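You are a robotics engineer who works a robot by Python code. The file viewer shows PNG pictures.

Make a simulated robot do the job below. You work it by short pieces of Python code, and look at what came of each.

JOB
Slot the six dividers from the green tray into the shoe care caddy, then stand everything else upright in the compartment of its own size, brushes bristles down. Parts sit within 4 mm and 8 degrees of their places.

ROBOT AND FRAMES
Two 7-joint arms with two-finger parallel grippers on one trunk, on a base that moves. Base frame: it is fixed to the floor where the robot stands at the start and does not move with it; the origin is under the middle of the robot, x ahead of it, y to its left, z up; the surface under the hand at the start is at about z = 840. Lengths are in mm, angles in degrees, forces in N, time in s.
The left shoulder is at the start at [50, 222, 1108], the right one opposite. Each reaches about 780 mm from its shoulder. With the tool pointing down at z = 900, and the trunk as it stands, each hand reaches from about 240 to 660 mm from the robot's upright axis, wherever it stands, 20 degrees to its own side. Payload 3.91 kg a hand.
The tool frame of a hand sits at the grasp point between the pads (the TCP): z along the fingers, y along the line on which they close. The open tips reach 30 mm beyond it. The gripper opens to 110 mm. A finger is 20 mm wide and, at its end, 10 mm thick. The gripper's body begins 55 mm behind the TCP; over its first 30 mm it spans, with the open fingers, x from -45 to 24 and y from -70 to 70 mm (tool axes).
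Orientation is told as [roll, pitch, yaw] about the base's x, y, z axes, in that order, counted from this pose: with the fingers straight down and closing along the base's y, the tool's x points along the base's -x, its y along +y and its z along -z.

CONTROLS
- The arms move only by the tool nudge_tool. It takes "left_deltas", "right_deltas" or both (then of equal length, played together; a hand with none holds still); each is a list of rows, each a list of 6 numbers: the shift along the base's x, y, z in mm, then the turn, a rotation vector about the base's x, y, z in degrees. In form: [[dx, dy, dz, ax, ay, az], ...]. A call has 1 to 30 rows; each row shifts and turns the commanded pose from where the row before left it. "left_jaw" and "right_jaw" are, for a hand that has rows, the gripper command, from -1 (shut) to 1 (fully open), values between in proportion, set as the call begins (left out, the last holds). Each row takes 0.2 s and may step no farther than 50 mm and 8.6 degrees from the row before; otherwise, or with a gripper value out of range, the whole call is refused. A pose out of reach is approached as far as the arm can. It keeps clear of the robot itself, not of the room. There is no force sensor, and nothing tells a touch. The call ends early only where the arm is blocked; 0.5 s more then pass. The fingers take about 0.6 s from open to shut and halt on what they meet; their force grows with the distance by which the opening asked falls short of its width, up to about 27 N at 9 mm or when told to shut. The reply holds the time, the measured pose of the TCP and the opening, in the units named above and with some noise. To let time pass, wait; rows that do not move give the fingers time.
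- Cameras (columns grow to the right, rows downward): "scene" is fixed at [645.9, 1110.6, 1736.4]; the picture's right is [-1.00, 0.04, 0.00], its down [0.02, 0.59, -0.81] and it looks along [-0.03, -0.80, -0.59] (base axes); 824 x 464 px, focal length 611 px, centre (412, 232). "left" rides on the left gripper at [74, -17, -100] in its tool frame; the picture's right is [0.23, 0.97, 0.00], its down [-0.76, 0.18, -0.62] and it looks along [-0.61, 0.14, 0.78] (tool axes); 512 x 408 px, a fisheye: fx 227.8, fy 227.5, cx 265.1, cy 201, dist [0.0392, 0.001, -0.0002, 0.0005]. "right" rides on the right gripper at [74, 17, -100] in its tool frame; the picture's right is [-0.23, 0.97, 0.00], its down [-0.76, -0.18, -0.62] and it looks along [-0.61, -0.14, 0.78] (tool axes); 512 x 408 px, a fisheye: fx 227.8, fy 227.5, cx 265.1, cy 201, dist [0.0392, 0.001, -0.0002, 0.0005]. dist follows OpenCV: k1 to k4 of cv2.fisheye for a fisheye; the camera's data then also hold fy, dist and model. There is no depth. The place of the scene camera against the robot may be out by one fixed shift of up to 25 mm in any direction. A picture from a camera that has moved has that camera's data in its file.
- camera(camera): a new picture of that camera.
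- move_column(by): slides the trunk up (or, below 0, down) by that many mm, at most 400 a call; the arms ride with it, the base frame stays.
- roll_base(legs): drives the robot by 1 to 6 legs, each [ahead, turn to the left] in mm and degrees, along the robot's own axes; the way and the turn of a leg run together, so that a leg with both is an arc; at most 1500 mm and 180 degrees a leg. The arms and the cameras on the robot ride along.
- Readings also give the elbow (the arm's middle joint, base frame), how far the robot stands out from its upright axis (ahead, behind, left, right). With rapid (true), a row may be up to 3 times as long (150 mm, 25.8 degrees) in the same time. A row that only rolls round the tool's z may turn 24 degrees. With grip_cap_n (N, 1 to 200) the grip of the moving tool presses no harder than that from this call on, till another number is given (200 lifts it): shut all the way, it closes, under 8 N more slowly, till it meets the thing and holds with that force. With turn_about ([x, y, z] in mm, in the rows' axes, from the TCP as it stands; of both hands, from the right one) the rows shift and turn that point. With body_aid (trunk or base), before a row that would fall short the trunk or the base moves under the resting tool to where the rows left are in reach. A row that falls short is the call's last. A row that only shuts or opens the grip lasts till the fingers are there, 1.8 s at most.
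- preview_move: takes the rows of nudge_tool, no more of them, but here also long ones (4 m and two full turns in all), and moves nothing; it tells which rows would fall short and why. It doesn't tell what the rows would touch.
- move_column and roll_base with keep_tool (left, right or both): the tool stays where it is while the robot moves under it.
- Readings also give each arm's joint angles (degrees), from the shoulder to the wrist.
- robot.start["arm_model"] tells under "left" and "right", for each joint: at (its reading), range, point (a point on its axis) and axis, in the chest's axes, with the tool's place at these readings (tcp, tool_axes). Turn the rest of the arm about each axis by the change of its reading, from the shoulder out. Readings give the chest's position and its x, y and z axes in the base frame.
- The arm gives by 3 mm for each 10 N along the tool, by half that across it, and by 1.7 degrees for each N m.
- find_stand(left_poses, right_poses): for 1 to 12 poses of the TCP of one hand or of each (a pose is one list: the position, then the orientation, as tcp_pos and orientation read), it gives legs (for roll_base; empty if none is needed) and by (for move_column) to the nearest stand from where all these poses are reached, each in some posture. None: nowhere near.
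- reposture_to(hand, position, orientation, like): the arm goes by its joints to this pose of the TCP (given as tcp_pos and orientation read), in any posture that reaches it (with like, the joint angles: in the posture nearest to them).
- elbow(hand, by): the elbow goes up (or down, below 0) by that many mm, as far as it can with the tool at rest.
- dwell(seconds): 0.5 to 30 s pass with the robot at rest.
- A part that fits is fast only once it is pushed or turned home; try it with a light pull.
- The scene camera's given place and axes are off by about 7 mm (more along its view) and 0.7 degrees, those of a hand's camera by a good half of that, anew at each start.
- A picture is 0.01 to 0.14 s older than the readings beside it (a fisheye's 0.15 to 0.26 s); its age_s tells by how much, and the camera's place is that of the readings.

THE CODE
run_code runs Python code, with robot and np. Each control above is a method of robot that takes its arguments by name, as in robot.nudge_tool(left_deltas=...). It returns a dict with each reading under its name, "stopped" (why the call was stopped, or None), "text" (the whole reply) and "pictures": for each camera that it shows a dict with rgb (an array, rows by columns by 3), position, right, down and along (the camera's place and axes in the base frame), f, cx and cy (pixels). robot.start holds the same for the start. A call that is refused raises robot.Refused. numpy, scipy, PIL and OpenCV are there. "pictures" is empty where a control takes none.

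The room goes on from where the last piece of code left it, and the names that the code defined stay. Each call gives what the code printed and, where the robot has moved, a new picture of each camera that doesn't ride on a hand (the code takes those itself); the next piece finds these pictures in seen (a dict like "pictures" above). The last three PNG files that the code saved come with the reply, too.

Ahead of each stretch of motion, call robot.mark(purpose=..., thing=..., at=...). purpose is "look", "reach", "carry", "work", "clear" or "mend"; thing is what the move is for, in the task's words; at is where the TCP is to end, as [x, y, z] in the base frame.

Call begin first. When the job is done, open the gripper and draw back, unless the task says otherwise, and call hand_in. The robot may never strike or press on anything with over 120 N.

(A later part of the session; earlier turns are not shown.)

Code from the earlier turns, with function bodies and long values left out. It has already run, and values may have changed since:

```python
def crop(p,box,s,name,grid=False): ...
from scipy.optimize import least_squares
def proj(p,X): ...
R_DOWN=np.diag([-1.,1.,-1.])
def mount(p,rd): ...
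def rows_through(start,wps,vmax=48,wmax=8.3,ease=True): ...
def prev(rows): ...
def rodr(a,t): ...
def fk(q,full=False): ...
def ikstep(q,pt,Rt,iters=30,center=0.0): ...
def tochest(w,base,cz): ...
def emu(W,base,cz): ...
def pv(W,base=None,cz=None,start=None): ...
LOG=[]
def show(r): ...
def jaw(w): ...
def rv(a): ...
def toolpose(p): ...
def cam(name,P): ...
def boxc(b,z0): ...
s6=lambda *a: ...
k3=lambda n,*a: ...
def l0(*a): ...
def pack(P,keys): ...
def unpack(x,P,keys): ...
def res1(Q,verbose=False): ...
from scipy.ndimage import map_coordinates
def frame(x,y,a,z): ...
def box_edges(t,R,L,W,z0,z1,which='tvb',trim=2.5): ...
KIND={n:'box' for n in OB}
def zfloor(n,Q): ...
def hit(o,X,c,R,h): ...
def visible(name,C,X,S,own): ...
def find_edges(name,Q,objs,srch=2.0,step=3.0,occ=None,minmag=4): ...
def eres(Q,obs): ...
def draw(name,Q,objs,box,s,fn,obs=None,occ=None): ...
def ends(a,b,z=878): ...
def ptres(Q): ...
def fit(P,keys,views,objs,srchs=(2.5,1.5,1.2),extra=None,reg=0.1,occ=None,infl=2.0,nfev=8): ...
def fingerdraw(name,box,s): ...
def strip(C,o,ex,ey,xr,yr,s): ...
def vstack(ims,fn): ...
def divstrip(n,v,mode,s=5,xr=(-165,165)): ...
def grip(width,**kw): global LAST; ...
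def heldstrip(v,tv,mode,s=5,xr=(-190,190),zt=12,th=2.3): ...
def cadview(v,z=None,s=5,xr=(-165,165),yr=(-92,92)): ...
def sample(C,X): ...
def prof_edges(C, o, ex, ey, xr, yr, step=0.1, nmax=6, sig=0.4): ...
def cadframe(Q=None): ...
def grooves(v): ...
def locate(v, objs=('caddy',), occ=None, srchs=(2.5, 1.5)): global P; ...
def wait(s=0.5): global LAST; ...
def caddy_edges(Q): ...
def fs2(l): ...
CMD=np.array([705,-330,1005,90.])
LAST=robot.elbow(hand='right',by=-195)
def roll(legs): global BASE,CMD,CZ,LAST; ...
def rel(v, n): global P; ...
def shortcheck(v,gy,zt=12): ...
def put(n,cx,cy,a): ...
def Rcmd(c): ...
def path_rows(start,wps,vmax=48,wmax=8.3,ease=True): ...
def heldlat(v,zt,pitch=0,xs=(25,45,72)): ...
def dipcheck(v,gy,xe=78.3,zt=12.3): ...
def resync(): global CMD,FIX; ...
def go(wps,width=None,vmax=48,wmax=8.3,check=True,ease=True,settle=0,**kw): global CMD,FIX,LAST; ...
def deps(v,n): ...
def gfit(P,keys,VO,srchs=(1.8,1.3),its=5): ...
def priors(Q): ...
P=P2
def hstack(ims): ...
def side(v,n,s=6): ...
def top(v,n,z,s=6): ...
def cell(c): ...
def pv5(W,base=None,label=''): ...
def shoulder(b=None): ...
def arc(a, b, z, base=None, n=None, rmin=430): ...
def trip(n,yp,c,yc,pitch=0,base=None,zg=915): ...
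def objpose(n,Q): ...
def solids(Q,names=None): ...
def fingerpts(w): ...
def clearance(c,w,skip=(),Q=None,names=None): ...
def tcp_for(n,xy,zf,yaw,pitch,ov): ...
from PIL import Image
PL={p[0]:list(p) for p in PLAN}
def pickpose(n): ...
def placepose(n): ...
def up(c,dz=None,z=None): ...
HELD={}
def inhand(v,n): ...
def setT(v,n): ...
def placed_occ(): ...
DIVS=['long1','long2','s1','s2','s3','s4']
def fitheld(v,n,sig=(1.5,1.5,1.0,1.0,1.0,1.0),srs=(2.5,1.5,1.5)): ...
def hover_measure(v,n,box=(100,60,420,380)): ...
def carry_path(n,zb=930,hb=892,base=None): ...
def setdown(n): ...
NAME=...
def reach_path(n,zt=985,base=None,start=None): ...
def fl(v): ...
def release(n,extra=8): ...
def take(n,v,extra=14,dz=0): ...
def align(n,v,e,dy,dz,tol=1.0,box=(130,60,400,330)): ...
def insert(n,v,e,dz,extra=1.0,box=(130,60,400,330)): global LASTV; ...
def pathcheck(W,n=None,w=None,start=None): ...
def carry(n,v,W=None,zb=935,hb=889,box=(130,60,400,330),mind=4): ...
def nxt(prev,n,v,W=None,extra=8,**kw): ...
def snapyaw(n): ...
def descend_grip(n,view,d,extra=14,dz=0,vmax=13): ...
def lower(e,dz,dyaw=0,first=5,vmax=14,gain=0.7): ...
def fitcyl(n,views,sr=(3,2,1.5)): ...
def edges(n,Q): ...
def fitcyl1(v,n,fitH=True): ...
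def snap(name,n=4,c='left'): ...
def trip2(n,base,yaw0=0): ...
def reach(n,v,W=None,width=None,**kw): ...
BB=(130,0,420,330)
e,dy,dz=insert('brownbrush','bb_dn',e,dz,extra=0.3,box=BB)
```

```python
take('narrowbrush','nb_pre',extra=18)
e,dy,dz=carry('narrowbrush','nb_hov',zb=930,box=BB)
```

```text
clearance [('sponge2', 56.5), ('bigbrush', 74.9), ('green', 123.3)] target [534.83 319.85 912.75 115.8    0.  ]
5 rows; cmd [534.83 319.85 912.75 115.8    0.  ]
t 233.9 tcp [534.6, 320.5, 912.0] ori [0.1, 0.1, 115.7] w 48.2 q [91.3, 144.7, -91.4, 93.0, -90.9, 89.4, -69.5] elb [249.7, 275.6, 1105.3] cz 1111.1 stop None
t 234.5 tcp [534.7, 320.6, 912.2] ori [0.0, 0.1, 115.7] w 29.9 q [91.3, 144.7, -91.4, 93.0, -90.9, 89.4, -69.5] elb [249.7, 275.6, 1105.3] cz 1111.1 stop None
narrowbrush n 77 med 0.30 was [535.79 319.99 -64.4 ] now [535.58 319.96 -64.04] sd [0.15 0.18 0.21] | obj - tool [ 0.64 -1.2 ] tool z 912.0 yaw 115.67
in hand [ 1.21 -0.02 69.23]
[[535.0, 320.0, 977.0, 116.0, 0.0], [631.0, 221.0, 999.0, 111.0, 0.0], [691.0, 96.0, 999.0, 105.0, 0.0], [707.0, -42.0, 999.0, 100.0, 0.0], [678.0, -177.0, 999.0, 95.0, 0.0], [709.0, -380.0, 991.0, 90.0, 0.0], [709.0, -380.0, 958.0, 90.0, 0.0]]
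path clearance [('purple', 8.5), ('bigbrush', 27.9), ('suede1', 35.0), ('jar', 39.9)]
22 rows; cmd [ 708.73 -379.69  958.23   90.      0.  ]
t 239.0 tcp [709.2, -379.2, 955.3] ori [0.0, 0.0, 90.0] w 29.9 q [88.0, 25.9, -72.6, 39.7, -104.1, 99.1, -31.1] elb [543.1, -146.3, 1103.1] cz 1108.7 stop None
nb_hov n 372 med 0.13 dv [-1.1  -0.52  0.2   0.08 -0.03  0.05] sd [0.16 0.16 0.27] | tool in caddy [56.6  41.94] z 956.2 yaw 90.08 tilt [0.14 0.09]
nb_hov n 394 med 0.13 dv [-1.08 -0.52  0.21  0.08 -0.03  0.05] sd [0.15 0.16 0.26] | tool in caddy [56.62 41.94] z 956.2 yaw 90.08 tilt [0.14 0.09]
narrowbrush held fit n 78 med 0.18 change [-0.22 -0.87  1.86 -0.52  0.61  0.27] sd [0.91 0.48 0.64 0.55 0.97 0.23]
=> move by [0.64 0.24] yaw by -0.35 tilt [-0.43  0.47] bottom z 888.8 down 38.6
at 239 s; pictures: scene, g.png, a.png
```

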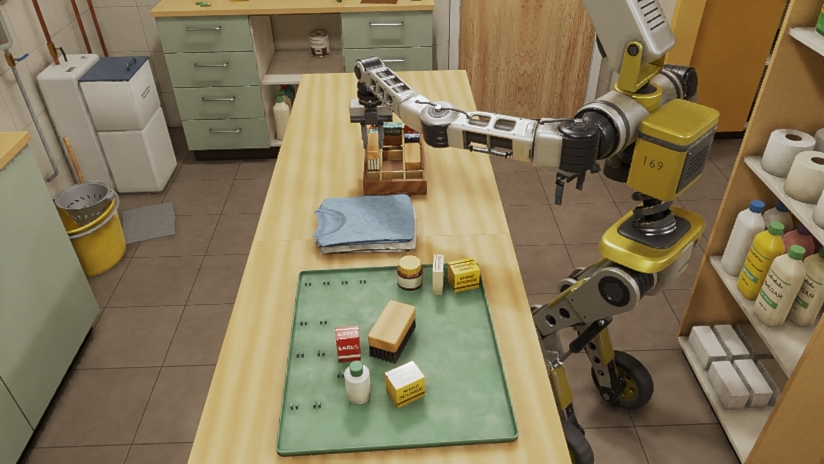

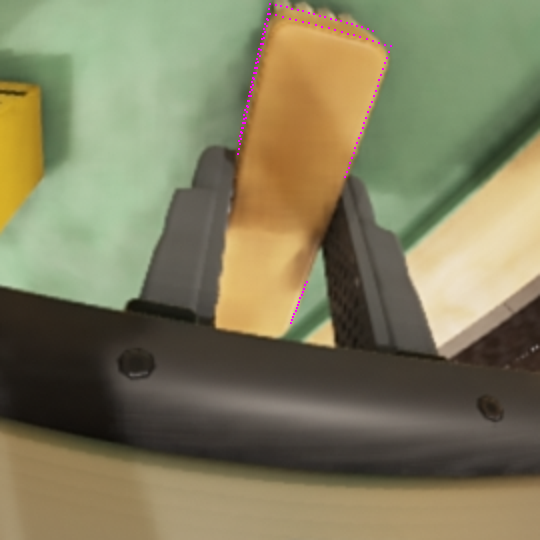

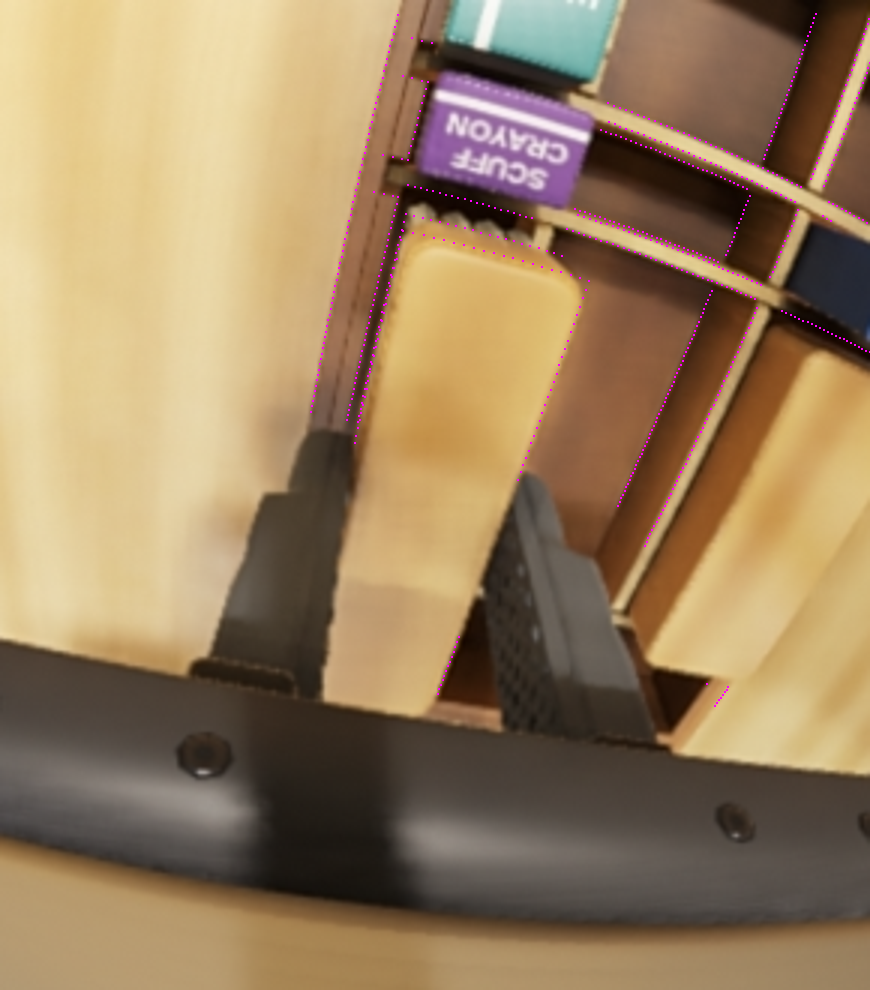

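```python
e,dy,dz=insert('narrowbrush','nb_dn',np.array([0.4,-0.1]),36.7,extra=0.6,box=BB)
```

```text
6 rows; cmd [ 708.93 -379.74  920.93   90.      0.  ]
t 240.3 tcp [709.7, -379.4, 919.5] ori [0.0, 0.0, 90.0] w 29.9 q [84.5, 26.1, -73.1, 40.0, -104.4, 95.4, -31.0] elb [543.4, -141.6, 1088.5] cz 1108.7 stop None
nb_dn n 375 med 0.13 dv [-0.07  0.27  0.36  0.08 -0.06  0.06] sd [0.11 0.11 0.22] | tool in caddy [57.75 42.44] z 920.4 yaw 90.10 tilt [0.12 0.04]
nb_dn n 376 med 0.13 dv [-0.07  0.27  0.36  0.08 -0.06  0.06] sd [0.11 0.11 0.22] | tool in caddy [57.74 42.44] z 920.4 yaw 90.10 tilt [0.13 0.04]
narrowbrush held fit n 78 med 0.21 change [-0.17 -0.32  1.62  0.01  0.51  0.14] sd [0.91 0.54 0.65 0.55 0.96 0.23]
=> move by [-0.53 -0.75] yaw by -0.25 tilt [0.04 0.38] bottom z 852.8 down 2.6
at 240 s; pictures: scene, a.png
```

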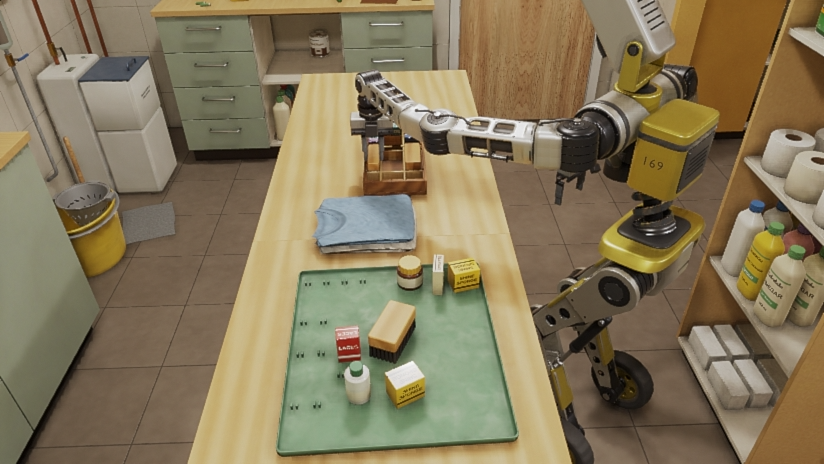

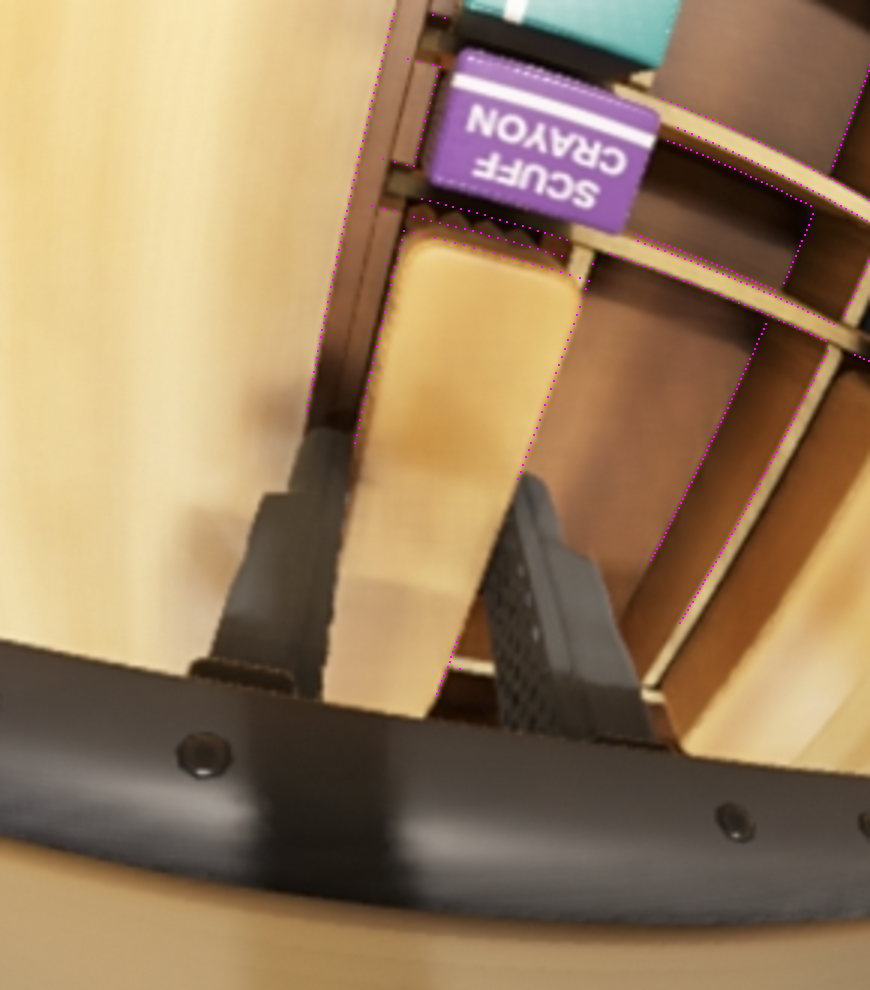

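```python
d=nxt('narrowbrush','sponge1','sp1_pre')
```

```text
sponge1 every row is in reach
release clearance [('caddy', 6.6), ('long2', 10.4), ('s3', 43.3)]
t 240.9 tcp [709.7, -379.6, 919.6] ori [0.0, 0.0, 90.0] w 38.3 q [84.5, 26.1, -73.1, 40.0, -104.4, 95.4, -31.0] elb [542.7, -144.6, 1087.3] cz 1108.7 stop None
path clearance [('narrowbrush', 3.5), ('sponge1', 28.6), ('wax', 28.8), ('brownbrush', 49.5)]
[[709.0, -380.0, 962.0, 90.0, 0.0], [674.0, -189.0, 985.0, 71.0, 0.0], [686.0, -65.0, 985.0, 52.0, 0.0], [607.0, 41.0, 985.0, 33.0, 0.0], [509.0, 99.0, 968.0, 14.0, 0.0], [509.0, 99.0, 952.0, 14.0, 0.0]]
17 rows; cmd [508.57  99.27 952.    14.2    0.  ]
t 244.5 tcp [507.4, 101.4, 952.4] ori [-0.2, 0.2, 14.3] w 38.3 q [84.0, 139.5, -81.0, 133.3, -82.8, 90.6, -124.9] elb [276.6, 274.1, 1135.6] cz 1112.8 stop None
sponge1 n 86 med 0.23 was [508.57  99.27  14.25] now [508.18  98.93  14.27] sd [0.13 0.14 0.41] | obj - tool [-0.11 -1.97] tool z 952.9 yaw 14.29
at 245 s; pictures: scene, a.png
```

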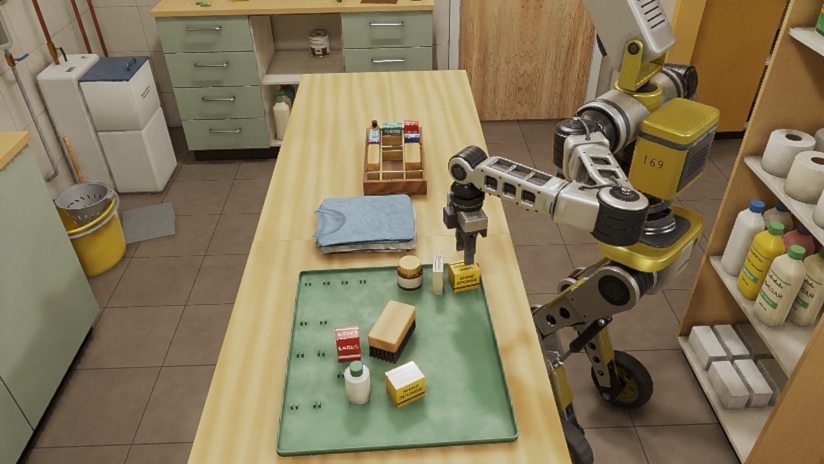

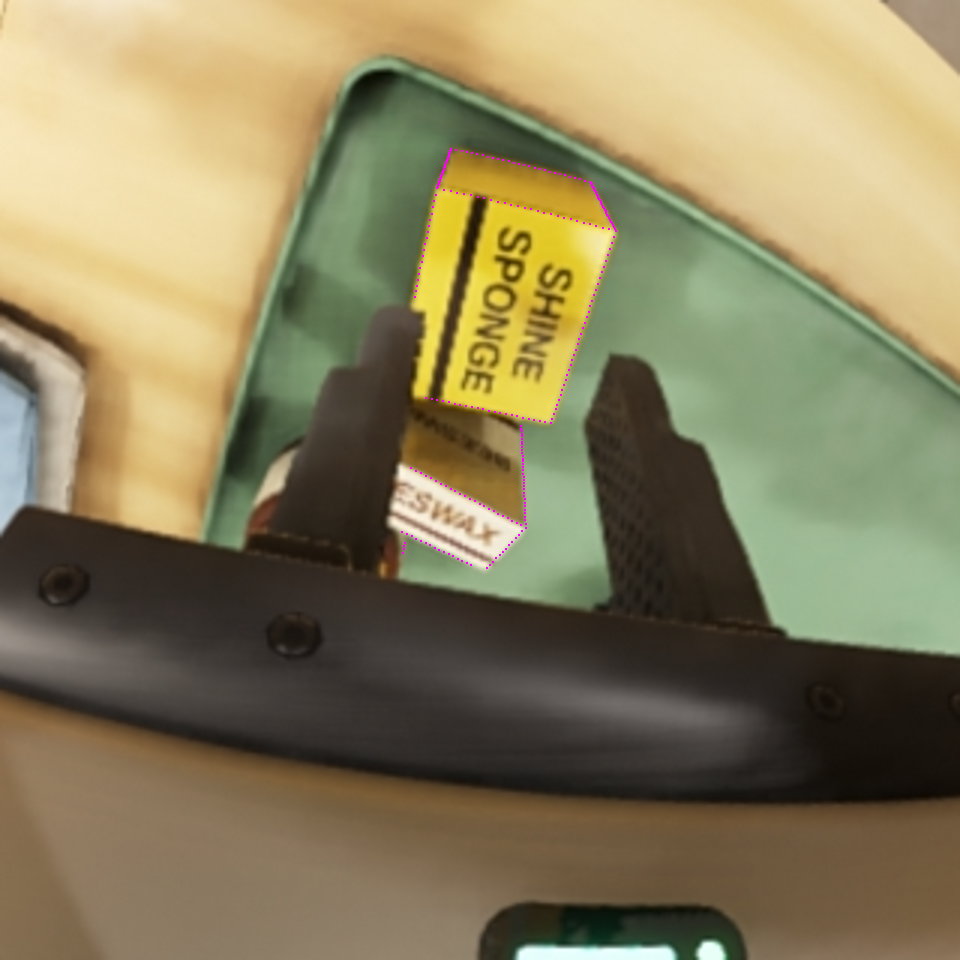

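```python
take('sponge1','sp1_pre')
e,dy,dz=carry('sponge1','sp1_hov',zb=940,box=(130,40,420,330))
```

```text
clearance [('wax', 23.2), ('jar', 69.6), ('bigbrush', 114.4)] target [508.46  97.3  910.54  14.2    0.  ]
5 rows; cmd [508.46  97.3  910.54  14.2    0.  ]
t 245.9 tcp [509.1, 97.8, 908.8] ori [-0.1, 0.2, 14.3] w 55.7 q [84.7, 138.4, -91.4, 133.8, -90.2, 83.7, -123.8] elb [286.0, 275.6, 1133.4] cz 1113.1 stop None
t 246.8 tcp [509.1, 98.0, 908.9] ori [-0.1, 0.2, 14.3] w 41.3 q [84.6, 138.4, -91.4, 133.8, -90.2, 83.8, -123.8] elb [286.0, 275.6, 1133.4] cz 1113.1 stop None
sponge1 n 87 med 0.29 was [508.18  98.93  14.27] now [508.99  98.96  14.04] sd [0.11 0.25 0.47] | obj - tool [-0.55  0.44] tool z 909.7 yaw 14.30
in hand [ 0.1   0.7  66.88]
[[508.0, 97.0, 985.0, 14.0, 0.0], [614.0, 16.0, 1007.0, 33.0, 0.0], [682.0, -125.0, 1007.0, 52.0, 0.0], [629.0, -269.0, 1007.0, 71.0, 0.0], [600.0, -498.0, 999.0, 90.0, 0.0], [600.0, -498.0, 956.0, 90.0, 0.0]]
path clearance [('laces1', 6.2), ('heel', 7.8), ('wax', 9.7), ('suede2', 11.5)]
21 rows; cmd [ 600.47 -498.14  955.88   90.      0.  ]
t 251.1 tcp [598.6, -501.0, 968.6] ori [-0.7, -0.1, 90.1] w 41.3 q [92.4, 3.0, -81.3, 25.3, -97.5, 95.8, -21.3] elb [473.5, -241.4, 1128.7] cz 1113.4 stop None
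sp1_hov n 255 med 0.18 dv [-0.34  0.04 -2.   -0.06  0.03 -0.05] sd [0.2  0.17 0.32] | tool in caddy [-53.66 -79.75] z 966.1 yaw 90.08 tilt [ 0.67 -0.02]
sp1_hov n 257 med 0.18 dv [-0.34  0.03 -2.   -0.06  0.04 -0.05] sd [0.2  0.17 0.32] | tool in caddy [-53.65 -79.76] z 966.1 yaw 90.08 tilt [ 0.66 -0.01]
sponge1 held fit n 45 med 0.16 change [ 1.51 -0.21  0.12 -0.   -0.8   0.39] sd [0.69 0.77 0.65 0.67 0.72 0.83]
=> move by [0.36 2.89] yaw by -0.48 tilt [-0.02 -1.46] bottom z 899.3 down 49.1
at 251 s; pictures: scene, g.png, a.png
```

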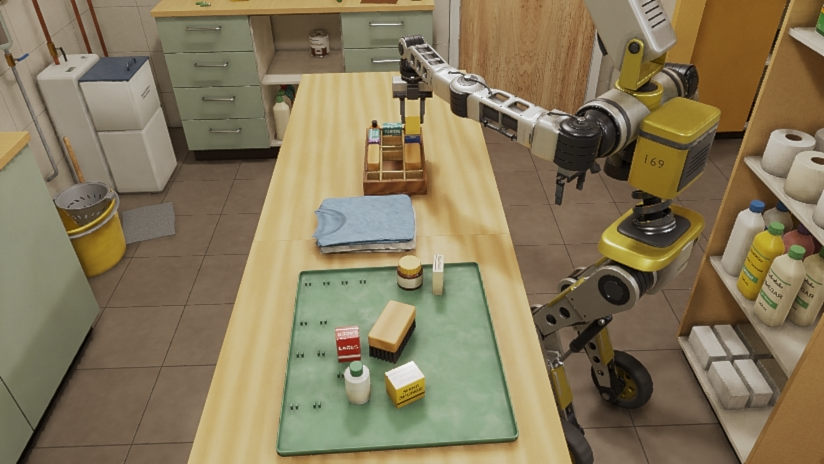

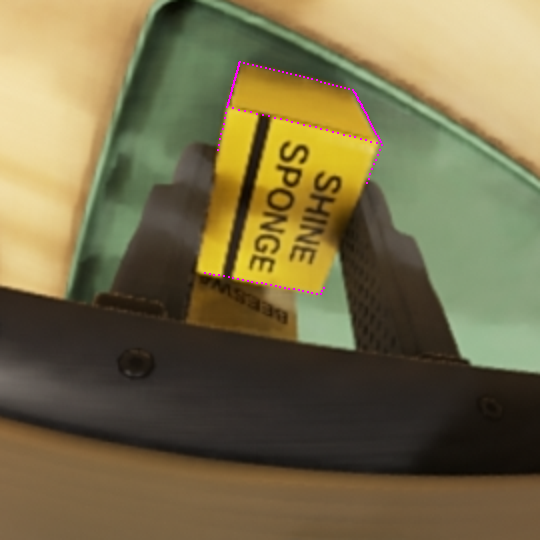

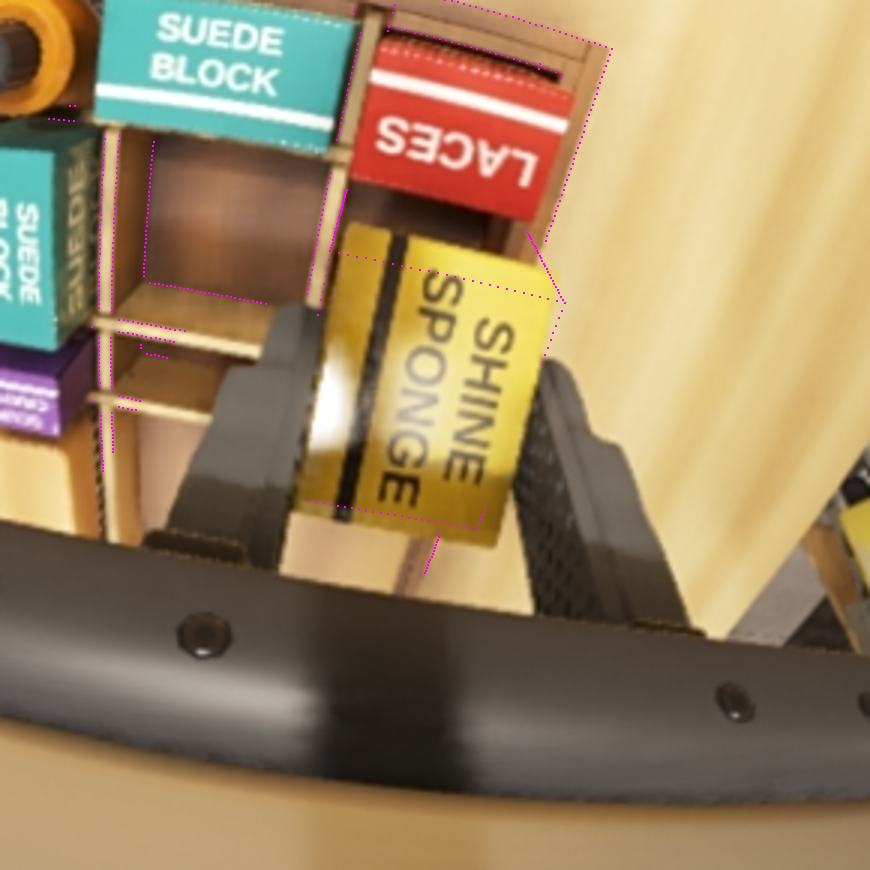

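```python
print(LAST['text'][:600])
W=[[508.46,97.3,985,14.2,0],[614,16,1007,33,0],[682,-125,1007,52,0],[629,-269,1007,71,0],[600.47,-498.14,999,90,0],[600.47,-498.14,955.88,90,0]]
rows,Z=path_rows(LOG[-2][0],W); print(np.round(Z[-5:],1))
p=snap('sc_m',6,'scene'); crop(p,(350,80,450,200),8,'/tmp/b.png')
p=snap('sp1_m',6); Image.fromarray(p['rgb']).crop((130,20,430,300)).resize((1200,1120),Image.BICUBIC).save('/tmp/a.png')
```

```text
time: 251.1
left_tcp_pos: [598.6, -501.0, 968.6]
left_orientation: [-0.7, -0.1, 90.1]
left_gripper_width: 41.3
left_joint angles: [92.4, 3.0, -81.3, 25.3, -97.5, 95.8, -21.3]
left_elbow: [473.5, -241.4, 1128.7]
right_tcp_pos: [101.7, -529.8, 679.9]
right_orientation: [0.0, -0.1, -46.6]
right_gripper_width: 109.9
right_joint angles: [-9.1, 22.4, -10.1, 114.4, -159.6, 100.1, -162.0]
right_elbow: [-145.8, -386.3, 835.4]
left joints allow a turn about the tool's z of: [150.0, -190.0]
trunk travel left (down, up): [-353.0, 129.0]
robot x, y, heading: [81.7, -139.0, -46.5]
stands out: [712.0, 293.0,
[[ 613.2 -377.8 1006.1   80.7    0. ]
 [ 607.9 -424.6 1005.1   84.4    0. ]
 [ 603.  -471.4 1003.1   88.     0. ]
 [ 600.5 -498.1  979.4   90.     0. ]
 [ 600.5 -498.1  955.9   90.     0. ]]
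at 251 s; pictures: b.png, a.png
```

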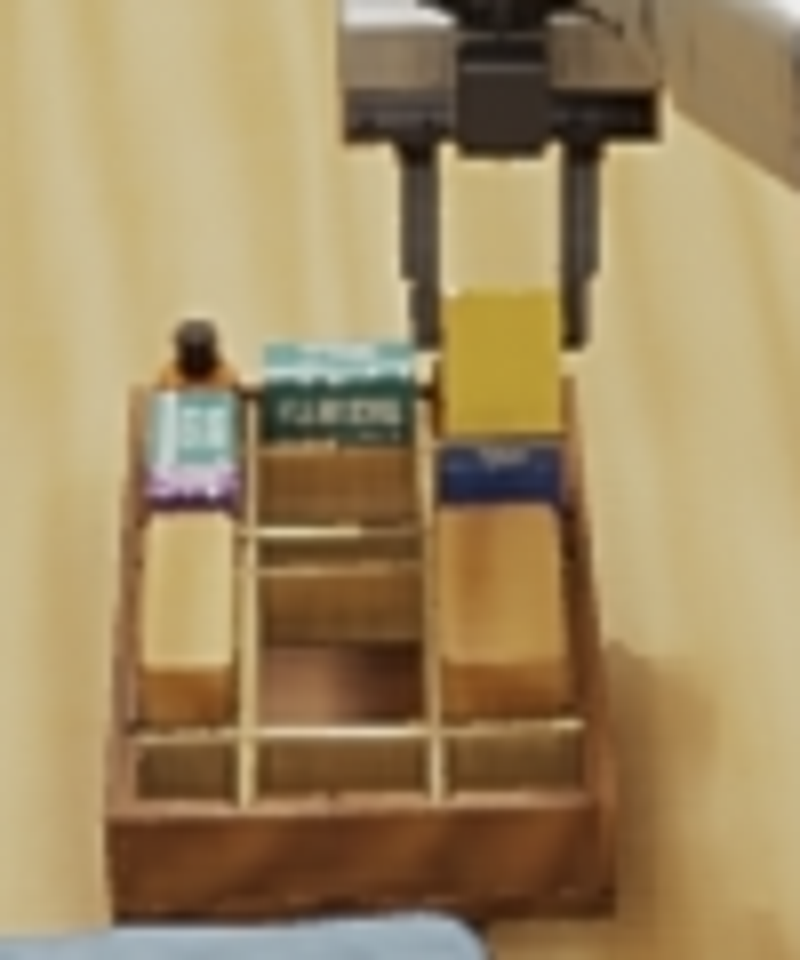

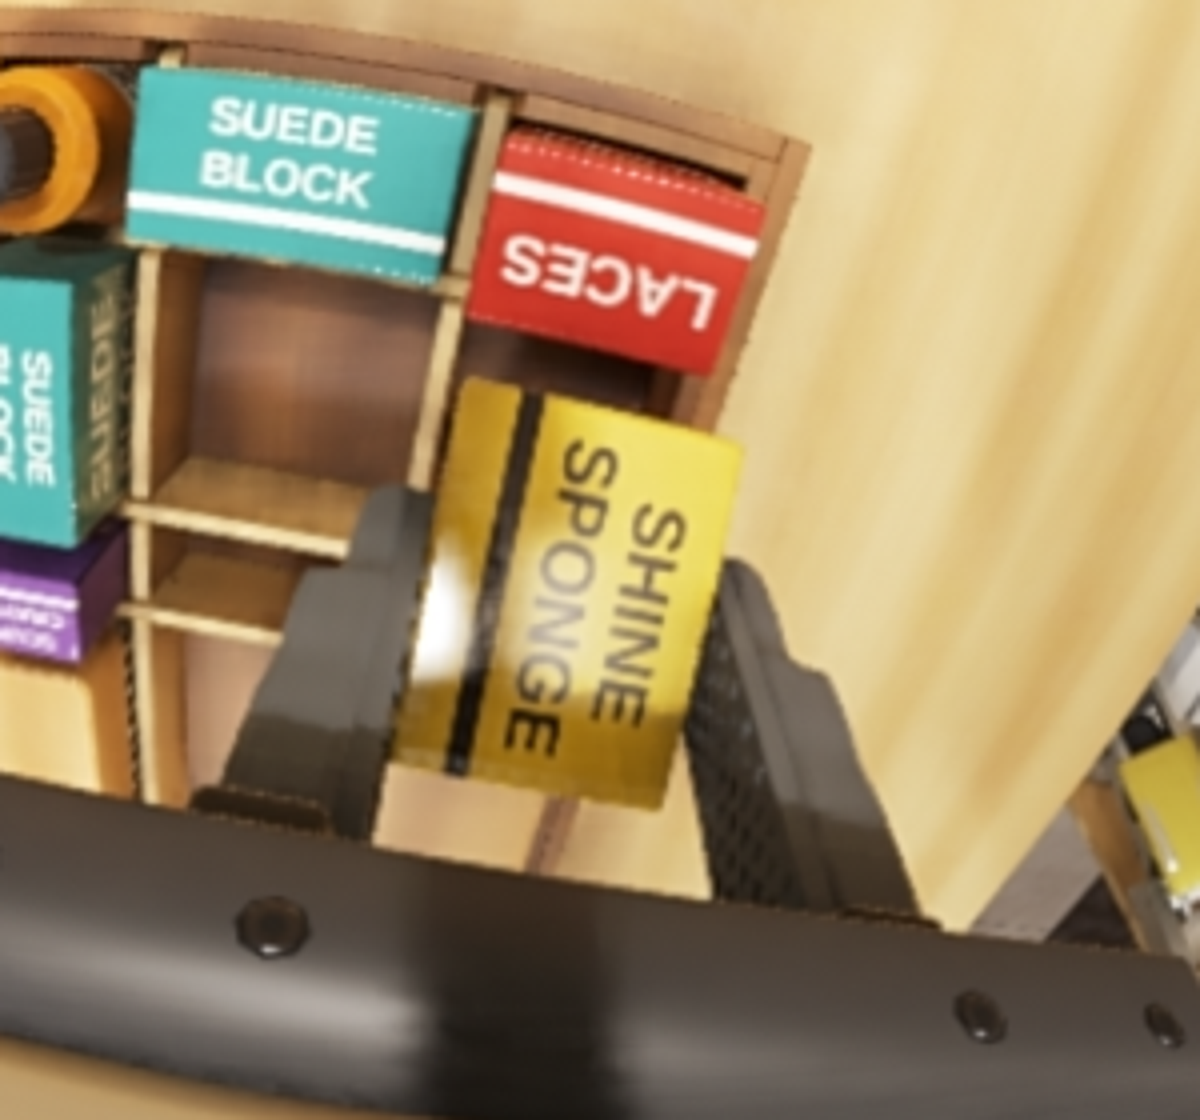

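```python
v='sp1_m'; n='sponge1'
P['v_'+v]=np.zeros(6); P['T_'+n]=np.r_[P['T_'+n][:2]+[0,15],P['T_'+n][2]+8,25,0,90]
locate(v,['caddy']+DIVS,occ=placed_occ()+[n])
uv=np.array([[467,378],[743,440],[662,808],[388,760]])/4+[130,20]-.5
C=cam(v,P); t_,Rt=C['tool']; L,Wd,H=56.2,42.2,50.7
cor=np.array([[L/2,-Wd/2,0],[L/2,Wd/2,0],[-L/2,Wd/2,0],[-L/2,-Wd/2,0]])
def f(x): return (proj(C,t_+(np.array([x[0],x[1],x[2]])+cor@rv([0,x[3],0]).T)@Rt.T)-uv).ravel()
for th0 in (-25,25):
    s=least_squares(f,[0,0,15,th0]); print(s.x,np.round(s.fun,1),np.sqrt(np.diag(np.linalg.inv(s.jac.T@s.jac)))*.5)
print('before: top centre in tool',HELD[n][0]-[0,0,H])
```

```text
sp1_m n 259 med 0.19 dv [-0.36  0.04 -1.95 -0.06  0.04 -0.05] sd [0.2  0.17 0.31] | tool in caddy [-53.68 -79.75] z 966.1 yaw 90.08 tilt [ 0.66 -0.02]
[  4.98   0.5   16.77 -29.62] [-0.7 -0.4  0.2  0.9  0.5 -0.1 -0.  -0.4] [0.34 0.17 0.51 1.48]
[  4.98   0.5   16.77 -29.62] [-0.7 -0.4  0.2  0.9  0.5 -0.1 -0.  -0.4] [0.34 0.17 0.51 1.48]
before: top centre in tool [ 0.1   0.   16.18]
at 251 s; pictures: none, as the robot has not moved
```

```python
_path_rows0=path_rows
def path_rows(start,wps,vmax=48,wmax=8.3,ease=True):
    # a None in the list marks a corner that is passed exactly (slowing into and out of it)
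    segs=[[]]
    for w in wps:
        if w is None: segs.append([])
        else: segs[-1].append(w)
    rows=[];Zs=[np.array(start,float)[None]]
    for i,sg in enumerate(segs):
        r,Z=_path_rows0(Zs[-1][-1],sg,vmax if i==0 else min(vmax,24),wmax,ease); rows+=r; Zs.append(Z[1:])
    return rows,np.concatenate(Zs)
def pathcheck(W,n=None,w=None,start=None,vmax=48):
    rows,Z0=path_rows(CMD if start is None else start,W,vmax=vmax)
    # as played: straight between rows, and smoothed by the motors
    u=np.linspace(0,len(Z0)-1,(len(Z0)-1)*8+1); Z=np.stack([np.interp(u,np.arange(len(Z0)),Z0[:,k]) for k in range(5)],1)
    Zp=np.r_[np.repeat(Z[:1],4,0),Z,np.repeat(Z[-1:],4,0)]; Z=np.stack([np.convolve(Zp[:,k],np.ones(9)/9,'valid') for k in range(5)],1)
    S=[s for s in solids(P) if s[0]!=n]; best={}
    if n:
        L,Wd,H=P[n][3:6]; g=np.array([[a*L/2,b*Wd/2,c] for a in np.linspace(-1,1,11) for b in np.linspace(-1,1,7) for c in (0,8,16,28)])
        if KIND[n]=='cyl': g=np.array([[np.cos(a)*L/2,np.sin(a)*L/2,c] for a in np.arange(24)*np.pi/12 for c in (0,8,16,28)])
        pts=HELD[n][0]+g@HELD[n][1].T
    else: pts=fingerpts(w)[::3]
    for z in Z:
        X=z[:3]+pts@(Rcmd(z)@R_DOWN).T
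        for k,o,R,h in S:
            if np.linalg.norm(o[:2]-z[:2])>220: continue
            q=np.abs((X-o)@R)-h; d=(np.linalg.norm(np.maximum(q,0),axis=1)+np.minimum(q.max(1),0)).min(); best[k]=min(best.get(k,1e9),d)
    out=[(k,round(float(v),1)) for k,v in sorted(best.items(),key=lambda a:a[1]) if k not in DIVS and k!='caddy'][:4]
    print('path clearance',out); return out
print('old path as played:'); pathcheck(W,'sponge1',start=LOG[-2][0])
print('with exact corner:'); pathcheck(W[:-1]+[None,W[-1]],'sponge1',start=LOG[-2][0])
Ry=rv([0,s.x[3],0]); R0=HELD['sponge1'][1]
HELD['sponge1']=(np.array([s.x[0],0,s.x[2]])+Ry@[0,0,H],Ry@R0)
th=-s.x[3]; q=np.array([0,0,0,90,th]); off=Rcmd(q)@R_DOWN@HELD['sponge1'][0]; print(off, np.round(Rcmd(q)@R_DOWN@HELD['sponge1'][1],2))
h=np.r_[cell('A4')-off[:2],926-off[2],90,th]
W2=[[600.5,-499,986,90,0],[600.5,-494,992,90,th*.6],h]
pathcheck(W2,'sponge1',start=np.array([598,-501,968,90,0.]),vmax=16)
fin=up(h,z=P['zc'][0]+3-off[2]); print(fin,clearance(fin,42,skip=['sponge1']),clearance(fin,50,skip=['sponge1']))
assert pv5(W2+[fin])
robot.mark(purpose='mend',thing=NAME['sponge1'],at=fl(h))
go(W2,vmax=16,settle=3)
PL['sponge1'][4]=th
e,dy,dz=hover_measure('sp1_hov2','sponge1',(130,20,430,320))
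```

```text
old path as played:
path clearance [('heel', -0.2), ('wax', 5.5), ('laces1', 6.2), ('suede2', 11.5)]
with exact corner:
path clearance [('wax', 5.6), ('laces1', 6.2), ('heel', 7.8), ('suede2', 11.5)]
[ -0.   -12.62 -62.82] [[ 0. -1. -0.]
 [ 1.  0. -0.]
 [-0.  0.  1.]]
path clearance [('heel', 0.2), ('laces1', 13.8), ('suede2', 23.0), ('brownbrush', 28.2)]
[ 600.47 -485.62  916.06   90.     29.62] [('caddy', 1.3), ('long1', 5.0), ('heel', 6.8)] [('caddy', 1.3), ('long1', 5.0), ('heel', 7.4)]
 every row is in reach
10 rows; cmd [ 600.47 -485.62  988.82   90.     29.62]
t 253.2 tcp [600.5, -485.2, 987.8] ori [0.2, 29.5, 90.3] w 41.3 q [84.1, 32.4, -71.7, 72.6, -96.8, 73.5, -5.0] elb [556.1, -111.6, 1089.0] cz 1113.1 stop None
sp1_hov2 n 210 med 0.16 dv [-0.57  0.19 -0.86 -0.    0.    0.01] sd [0.26 0.27 0.47] | tool in caddy [-51.41 -63.26] z 987.1 yaw 90.33 tilt [ -0.04 -28.19]
sp1_hov2 n 210 med 0.16 dv [-0.57  0.19 -0.86 -0.    0.    0.01] sd [0.26 0.27 0.47] | tool in caddy [-51.41 -63.26] z 987.1 yaw 90.33 tilt [ -0.04 -28.19]
sponge1 held fit n 63 med 0.22 change [ 0.13  0.46  1.86 -0.03  0.08 -0.13] sd [0.81 0.75 0.42 0.96 0.91 0.51]
=> move by [ 0.42 -1.95] yaw by -0.10 tilt [0.13 0.26] bottom z 926.1 down 75.8
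at 253 s; pictures: scene, a.png
```

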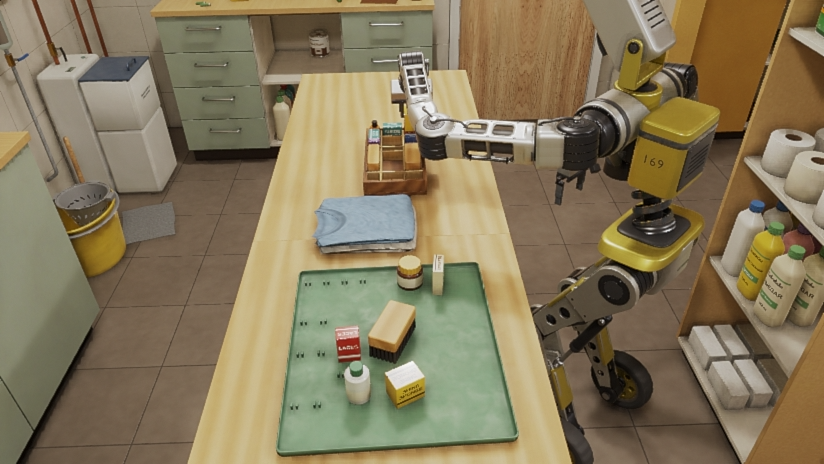

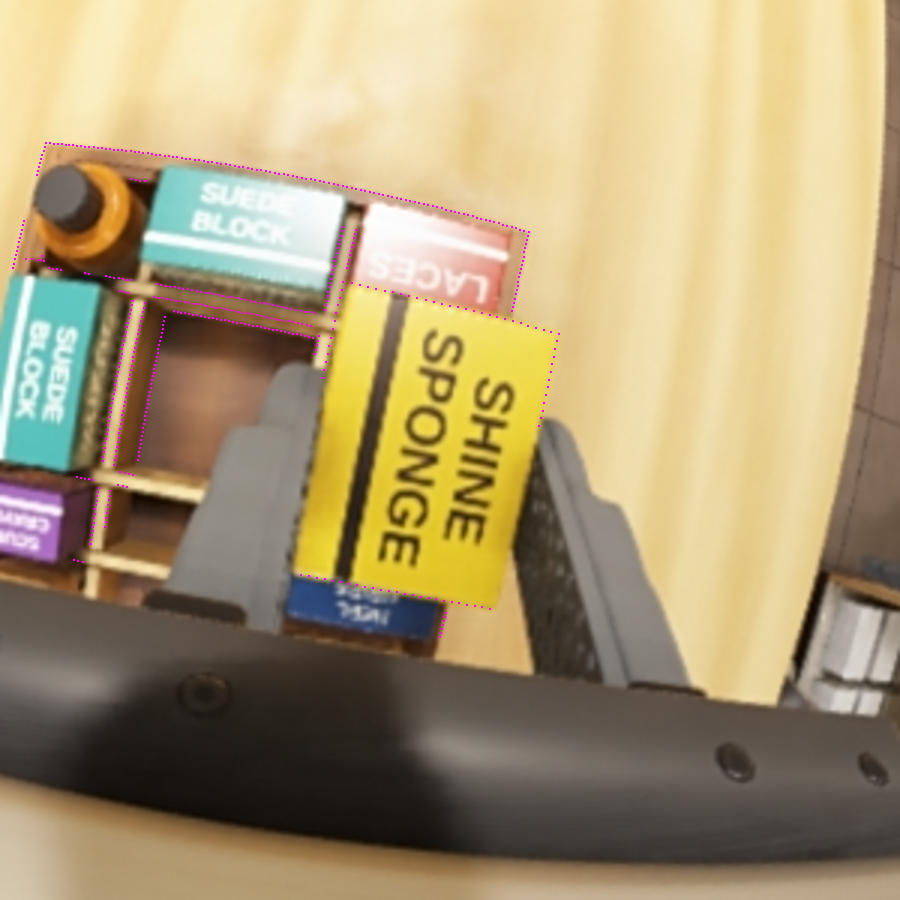

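```python
from scipy.ndimage import gaussian_filter
n='sponge1'; L,Wd,H=P[n][3:6]
gx,gy=np.meshgrid(np.arange(-25,25.01,.35),np.arange(-18,18.01,.35),indexing='ij'); G=np.stack([gx,gy,0*gx+H],-1).reshape(-1,3)
def tex(v,o,R):
    C=cam(v,P); uv=proj(C,o+G@R.T); im=np.log(C['rgb'][...,:2].astype(np.float32).mean(2)+10)
    a=map_coordinates(im,[uv[:,1],uv[:,0]],order=3).reshape(gx.shape); a=gaussian_filter(a,1.2)-gaussian_filter(a,7)
    return a/np.sqrt(gaussian_filter(a*a,14)+1e-4)
T=P.pop('T_'+n); oref,Rref=objpose(n,P); P['T_'+n]=T
ref=tex('sp1_pre_g',oref,Rref)
res={}
for v in ('sp1_m','sp1_hov2'):
    setT(v,n); o0,R0=objpose(n,P); top0=o0+R0@[0,0,H]
    def pose(x):
        R=rv(x[3:])@R0; return top0+x[:3]-R@[0,0,H],R
    def f(x): return np.r_[(tex(v,*pose(x))-ref)[4:-4,8:-8].ravel()*.25,x[4]/.15]
    s2=least_squares(f,np.zeros(6)+1e-3,diff_step=None,x_scale=1,method='lm')
    o,R=pose(s2.x); t_,Rt=cam(v,P)['tool']
    print(v,'dx',s2.x,'rms',np.sqrt(np.mean(s2.fun**2))*4,'bottom in tool',Rt.T@(o-t_),'axis',R[:,2]*57.3,'bottom',o, 'cell',cell('A4'))
    res[v]=(o,R)
im=np.concatenate([ref,tex('sp1_hov2',*res['sp1_hov2']),tex('sp1_m',*res['sp1_m'])],1)
Image.fromarray(np.clip(128+50*im,0,255).astype(np.uint8)).resize((im.shape[1]*3,im.shape[0]*3)).save('/tmp/a.png')
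```

```text
sp1_m dx [-0.36  0.    0.09 -0.    0.02 -0.01] rms 0.5499229059159205 bottom in tool [-20.09   0.37  60.75] axis [ -0.5  -28.31  49.82] bottom [ 598.1  -480.72  905.38] cell [ 600.47 -498.24]
sp1_hov2 dx [-0.59  0.1   0.05 -0.03 -0.   -0.04] rms 0.3082452395128347 bottom in tool [-20.12   0.59  60.77] axis [ 0.18 -0.13 57.3 ] bottom [ 599.32 -496.67  924.27] cell [ 600.47 -498.24]
at 253 s; pictures: a.png
```

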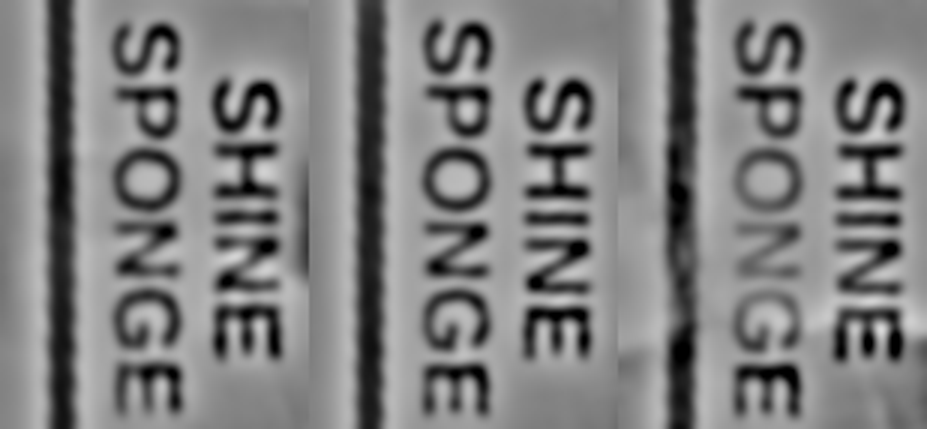

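```python
def gn(f,x,h=0.1,it=15):
    x=np.array(x,float)
    for i in range(it):
        r=f(x); J=np.stack([(f(x+h*np.eye(len(x))[k])-f(x-h*np.eye(len(x))[k]))/(2*h) for k in range(len(x))],1)
        dx=-np.linalg.lstsq(J,r,rcond=None)[0]; x+=dx
        if np.abs(dx).max()<.01: break
    return x,r
for refv in ('sp1_pre_g','sp1_pre'):
  T=P.pop('T_'+n); Pk=P[n].copy()
  if refv=='sp1_pre': P[n][:3]=[508.18,98.93,14.27]
  ref=tex(refv,*objpose(n,P)); P[n]=Pk; P['T_'+n]=T
  for v in ('sp1_m','sp1_hov2'):
    setT(v,n); o0,R0=objpose(n,P); top0=o0+R0@[0,0,H]
    def pose(x):
        R=rv(x[3:])@R0; return top0+x[:3]-R@[0,0,H],R
    def f(x): return np.r_[(tex(v,*pose(x))-ref)[4:-4,8:-12].ravel()*.25,x[4]/.15]
    for t0 in (-2,2):
        x,r=gn(f,[0,0,0,t0,0,0]); o,R=pose(x); t_,Rt=cam(v,P)['tool']
        print(refv,v,'dx',x,'rms %.3f'%(np.sqrt(np.mean(r**2))*4),'bottom in tool',Rt.T@(o-t_),'axis',R[:2,2]*57.3,'err',cell('A4')-o[:2],'z %.1f'%o[2])
```

```text
sp1_pre_g sp1_m dx [-0.56 -0.53  1.42 -2.25  0.   -0.32] rms 0.334 bottom in tool [-17.8    0.42  60.37] axis [ -0.65 -26.33] err [  2.42 -15.23] z 905.8
sp1_pre_g sp1_m dx [-0.56 -0.53  1.42 -2.25  0.   -0.32] rms 0.334 bottom in tool [-17.8    0.42  60.37] axis [ -0.65 -26.33] err [  2.42 -15.23] z 905.8
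sp1_pre_g sp1_hov2 dx [-0.51  0.14  1.4  -1.32  0.01 -0.45] rms 0.194 bottom in tool [-18.5    0.52  60.12] axis [0.19 1.16] err [ 1.07 -0.47] z 925.6
sp1_pre_g sp1_hov2 dx [-0.51  0.14  1.4  -1.32  0.01 -0.45] rms 0.194 bottom in tool [-18.5    0.52  60.12] axis [0.19 1.16] err [ 1.07 -0.47] z 925.6
sp1_pre sp1_m dx [-0.61  0.17  0.38 -1.59 -0.03  0.01] rms 0.375 bottom in tool [-19.02   0.6   61.13] axis [ -0.52 -26.92] err [  2.59 -16.45] z 905.0
sp1_pre sp1_m dx [-0.61  0.17  0.38 -1.59 -0.03  0.01] rms 0.375 bottom in tool [-19.02   0.6   61.13] axis [ -0.52 -26.92] err [  2.59 -16.45] z 905.0
sp1_pre sp1_hov2 dx [-0.57  0.28  0.26 -1.6  -0.02 -0.01] rms 0.258 bottom in tool [-18.96   0.55  61.16] axis [0.16 1.44] err [ 1.1  -0.36] z 924.5
sp1_pre sp1_hov2 dx [-0.57  0.28  0.26 -1.6  -0.02 -0.01] rms 0.258 bottom in tool [-18.96   0.55  61.16] axis [0.16 1.44] err [ 1.1  -0.36] z 924.5
at 253 s; pictures: none, as the robot has not moved
```

```python
th=28.2; Ry=rv([0,-th,0]); Rin=rv([0,29.62,0])@HELD[n][1]
HELD[n]=(np.array([-18.7,0.3,60.7]),Ry@Rin); PL[n][4]=th
t_,Rt=cam('sp1_hov2',P)['tool']
q=np.array([0,0,0,90,th]); off=Rcmd(q)@R_DOWN@HELD[n][0]
want=np.r_[cell('A4'),888.5]-off
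h=CMD.copy(); h[:3]+=want-t_; h[4]=th; h[3]=89.8; print(CMD,h)
a=h.copy(); a[2]=CMD[2]-6
pathcheck([a,h],n,vmax=14)
robot.mark(purpose='carry',thing=NAME[n],at=fl(up(h,dz=-35)))
go([a,h],vmax=14,settle=3)
def measure_tool(v,n,box=(130,20,430,320)):
    snap(v); P['v_'+v]=np.zeros(6); occ=placed_occ()+[n]
    for i in range(2): setT(v,n); locate(v,['caddy']+DIVS,occ=occ)
    setT(v,n); T=P['T_'+n]; e=cell(PL[n][1])-T[:2]
    print('=> by tool: move by',e,'tilt',T[3:5],'yaw',T[5],'bottom z %.1f'%T[2])
    draw(v,P,['caddy']+DIVS+[n],box,3,'/tmp/a.png',occ=occ); return e,T[2]-P['zc'][0]
e,dz=measure_tool('sp1_hov3',n)
```

```text
[ 600.47 -485.62  988.82   90.     29.62] [ 601.17 -487.36  952.58   89.8    28.2 ]
path clearance [('laces1', 4.9), ('heel', 9.0), ('suede2', 10.3), ('brownbrush', 37.6)]
7 rows; cmd [ 601.17 -487.36  952.58   89.8    28.2 ]
t 254.7 tcp [601.3, -486.6, 952.2] ori [0.2, 28.5, 89.8] w 41.3 q [80.9, 31.9, -73.0, 71.7, -98.1, 70.7, -6.3] elb [553.4, -112.0, 1078.3] cz 1113.1 stop None
sp1_hov3 n 234 med 0.16 dv [-0.11  0.91 -1.62  0.02  0.02  0.01] sd [0.19 0.21 0.33] | tool in caddy [-51.21 -64.79] z 950.1 yaw 89.76 tilt [ -0.28 -27.3 ]
sp1_hov3 n 234 med 0.16 dv [-0.11  0.91 -1.63  0.02  0.02  0.  ] sd [0.19 0.21 0.33] | tool in caddy [-51.2  -64.78] z 950.1 yaw 89.76 tilt [ -0.28 -27.3 ]
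=> by tool: move by [0.73 0.06] tilt [-0.25  0.15] yaw 89.64409570982546 bottom z 887.8
at 255 s; pictures: scene, a.png
```

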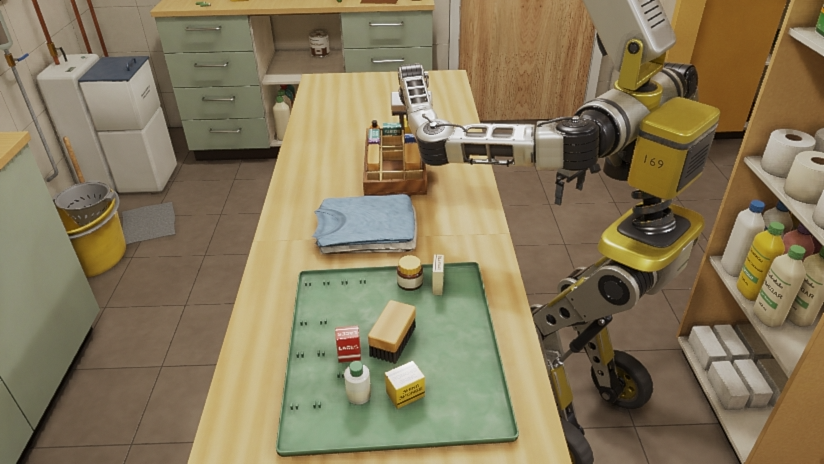

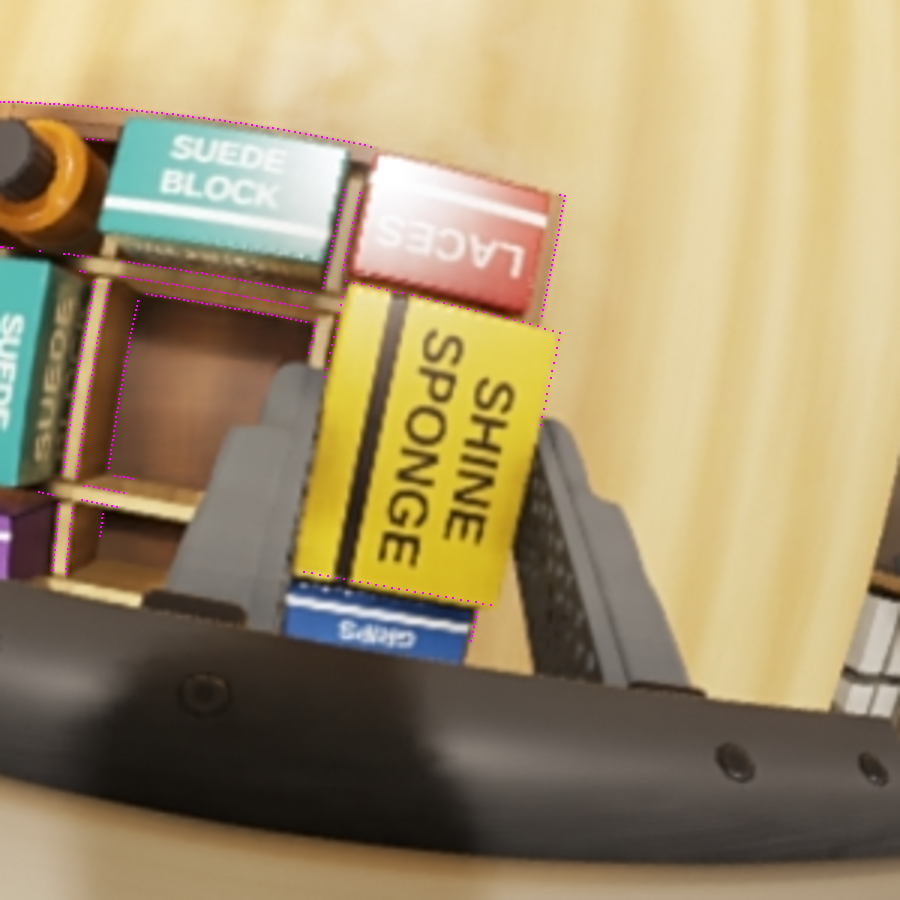

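```python
t=CMD.copy(); t[0]+=0.3; t[2]-=13
go([t],vmax=8,settle=2)
e,dz=measure_tool('sp1_mid',n)
setT('sp1_mid',n); o0,R0=objpose(n,P); top0=o0+R0@[0,0,H]; v='sp1_mid'
x,r=gn(f,[0,0,0,0,0,0]); print('slip check',x)
assert abs(x[3])<1.0 and abs(LAST['left_tcp_pos'][2]-CMD[2])<2.5
t=CMD.copy(); t[:2]+=0.4*e; t[2]-=dz-2.5
go([t],vmax=12,settle=2)
e,dz=measure_tool('sp1_dn',n); LASTV='sp1_dn'
```

```text
5 rows; cmd [ 601.47 -487.36  939.58   89.8    28.2 ]
t 255.8 tcp [599.4, -486.9, 938.6] ori [0.2, 28.5, 89.8] w 41.3 q [79.6, 31.9, -73.3, 71.6, -98.7, 69.3, -6.5] elb [551.4, -115.2, 1070.8] cz 1113.1 stop None
sp1_mid n 219 med 0.19 dv [ 0.17  0.35 -0.9   0.01  0.02 -0.  ] sd [0.17 0.19 0.32] | tool in caddy [-50.85 -64.95] z 937.8 yaw 89.82 tilt [ -0.28 -27.36]
sp1_mid n 219 med 0.19 dv [ 0.17  0.35 -0.9   0.01  0.02 -0.  ] sd [0.17 0.19 0.32] | tool in caddy [-50.85 -64.95] z 937.8 yaw 89.82 tilt [ -0.28 -27.36]
=> by tool: move by [0.4  0.29] tilt [-0.31  0.17] yaw 89.69583264409351 bottom z 875.6
slip check [-0.29  0.17 -0.57 -0.19 -0.02 -0.01]
5 rows; cmd [ 601.62 -487.24  916.75   89.8    28.2 ]
t 256.9 tcp [601.4, -487.6, 918.0] ori [0.2, 28.6, 89.8] w 41.3 q [77.5, 31.8, -73.9, 71.1, -99.5, 67.0, -7.2] elb [553.8, -114.2, 1060.1] cz 1113.2 stop None
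sp1_dn n 235 med 0.23 dv [ 0.22  0.43 -1.26  0.01  0.03 -0.02] sd [0.14 0.16 0.28] | tool in caddy [-49.93 -65.24] z 916.0 yaw 89.79 tilt [ -0.31 -27.43]
sp1_dn n 235 med 0.23 dv [ 0.22  0.43 -1.26  0.01  0.03 -0.02] sd [0.14 0.16 0.28] | tool in caddy [-49.93 -65.24] z 916.0 yaw 89.79 tilt [ -0.31 -27.43]
=> by tool: move by [-0.5   0.68] tilt [-0.4   0.18] yaw 89.65778927410221 bottom z 853.7
at 257 s; pictures: scene, a.png
```

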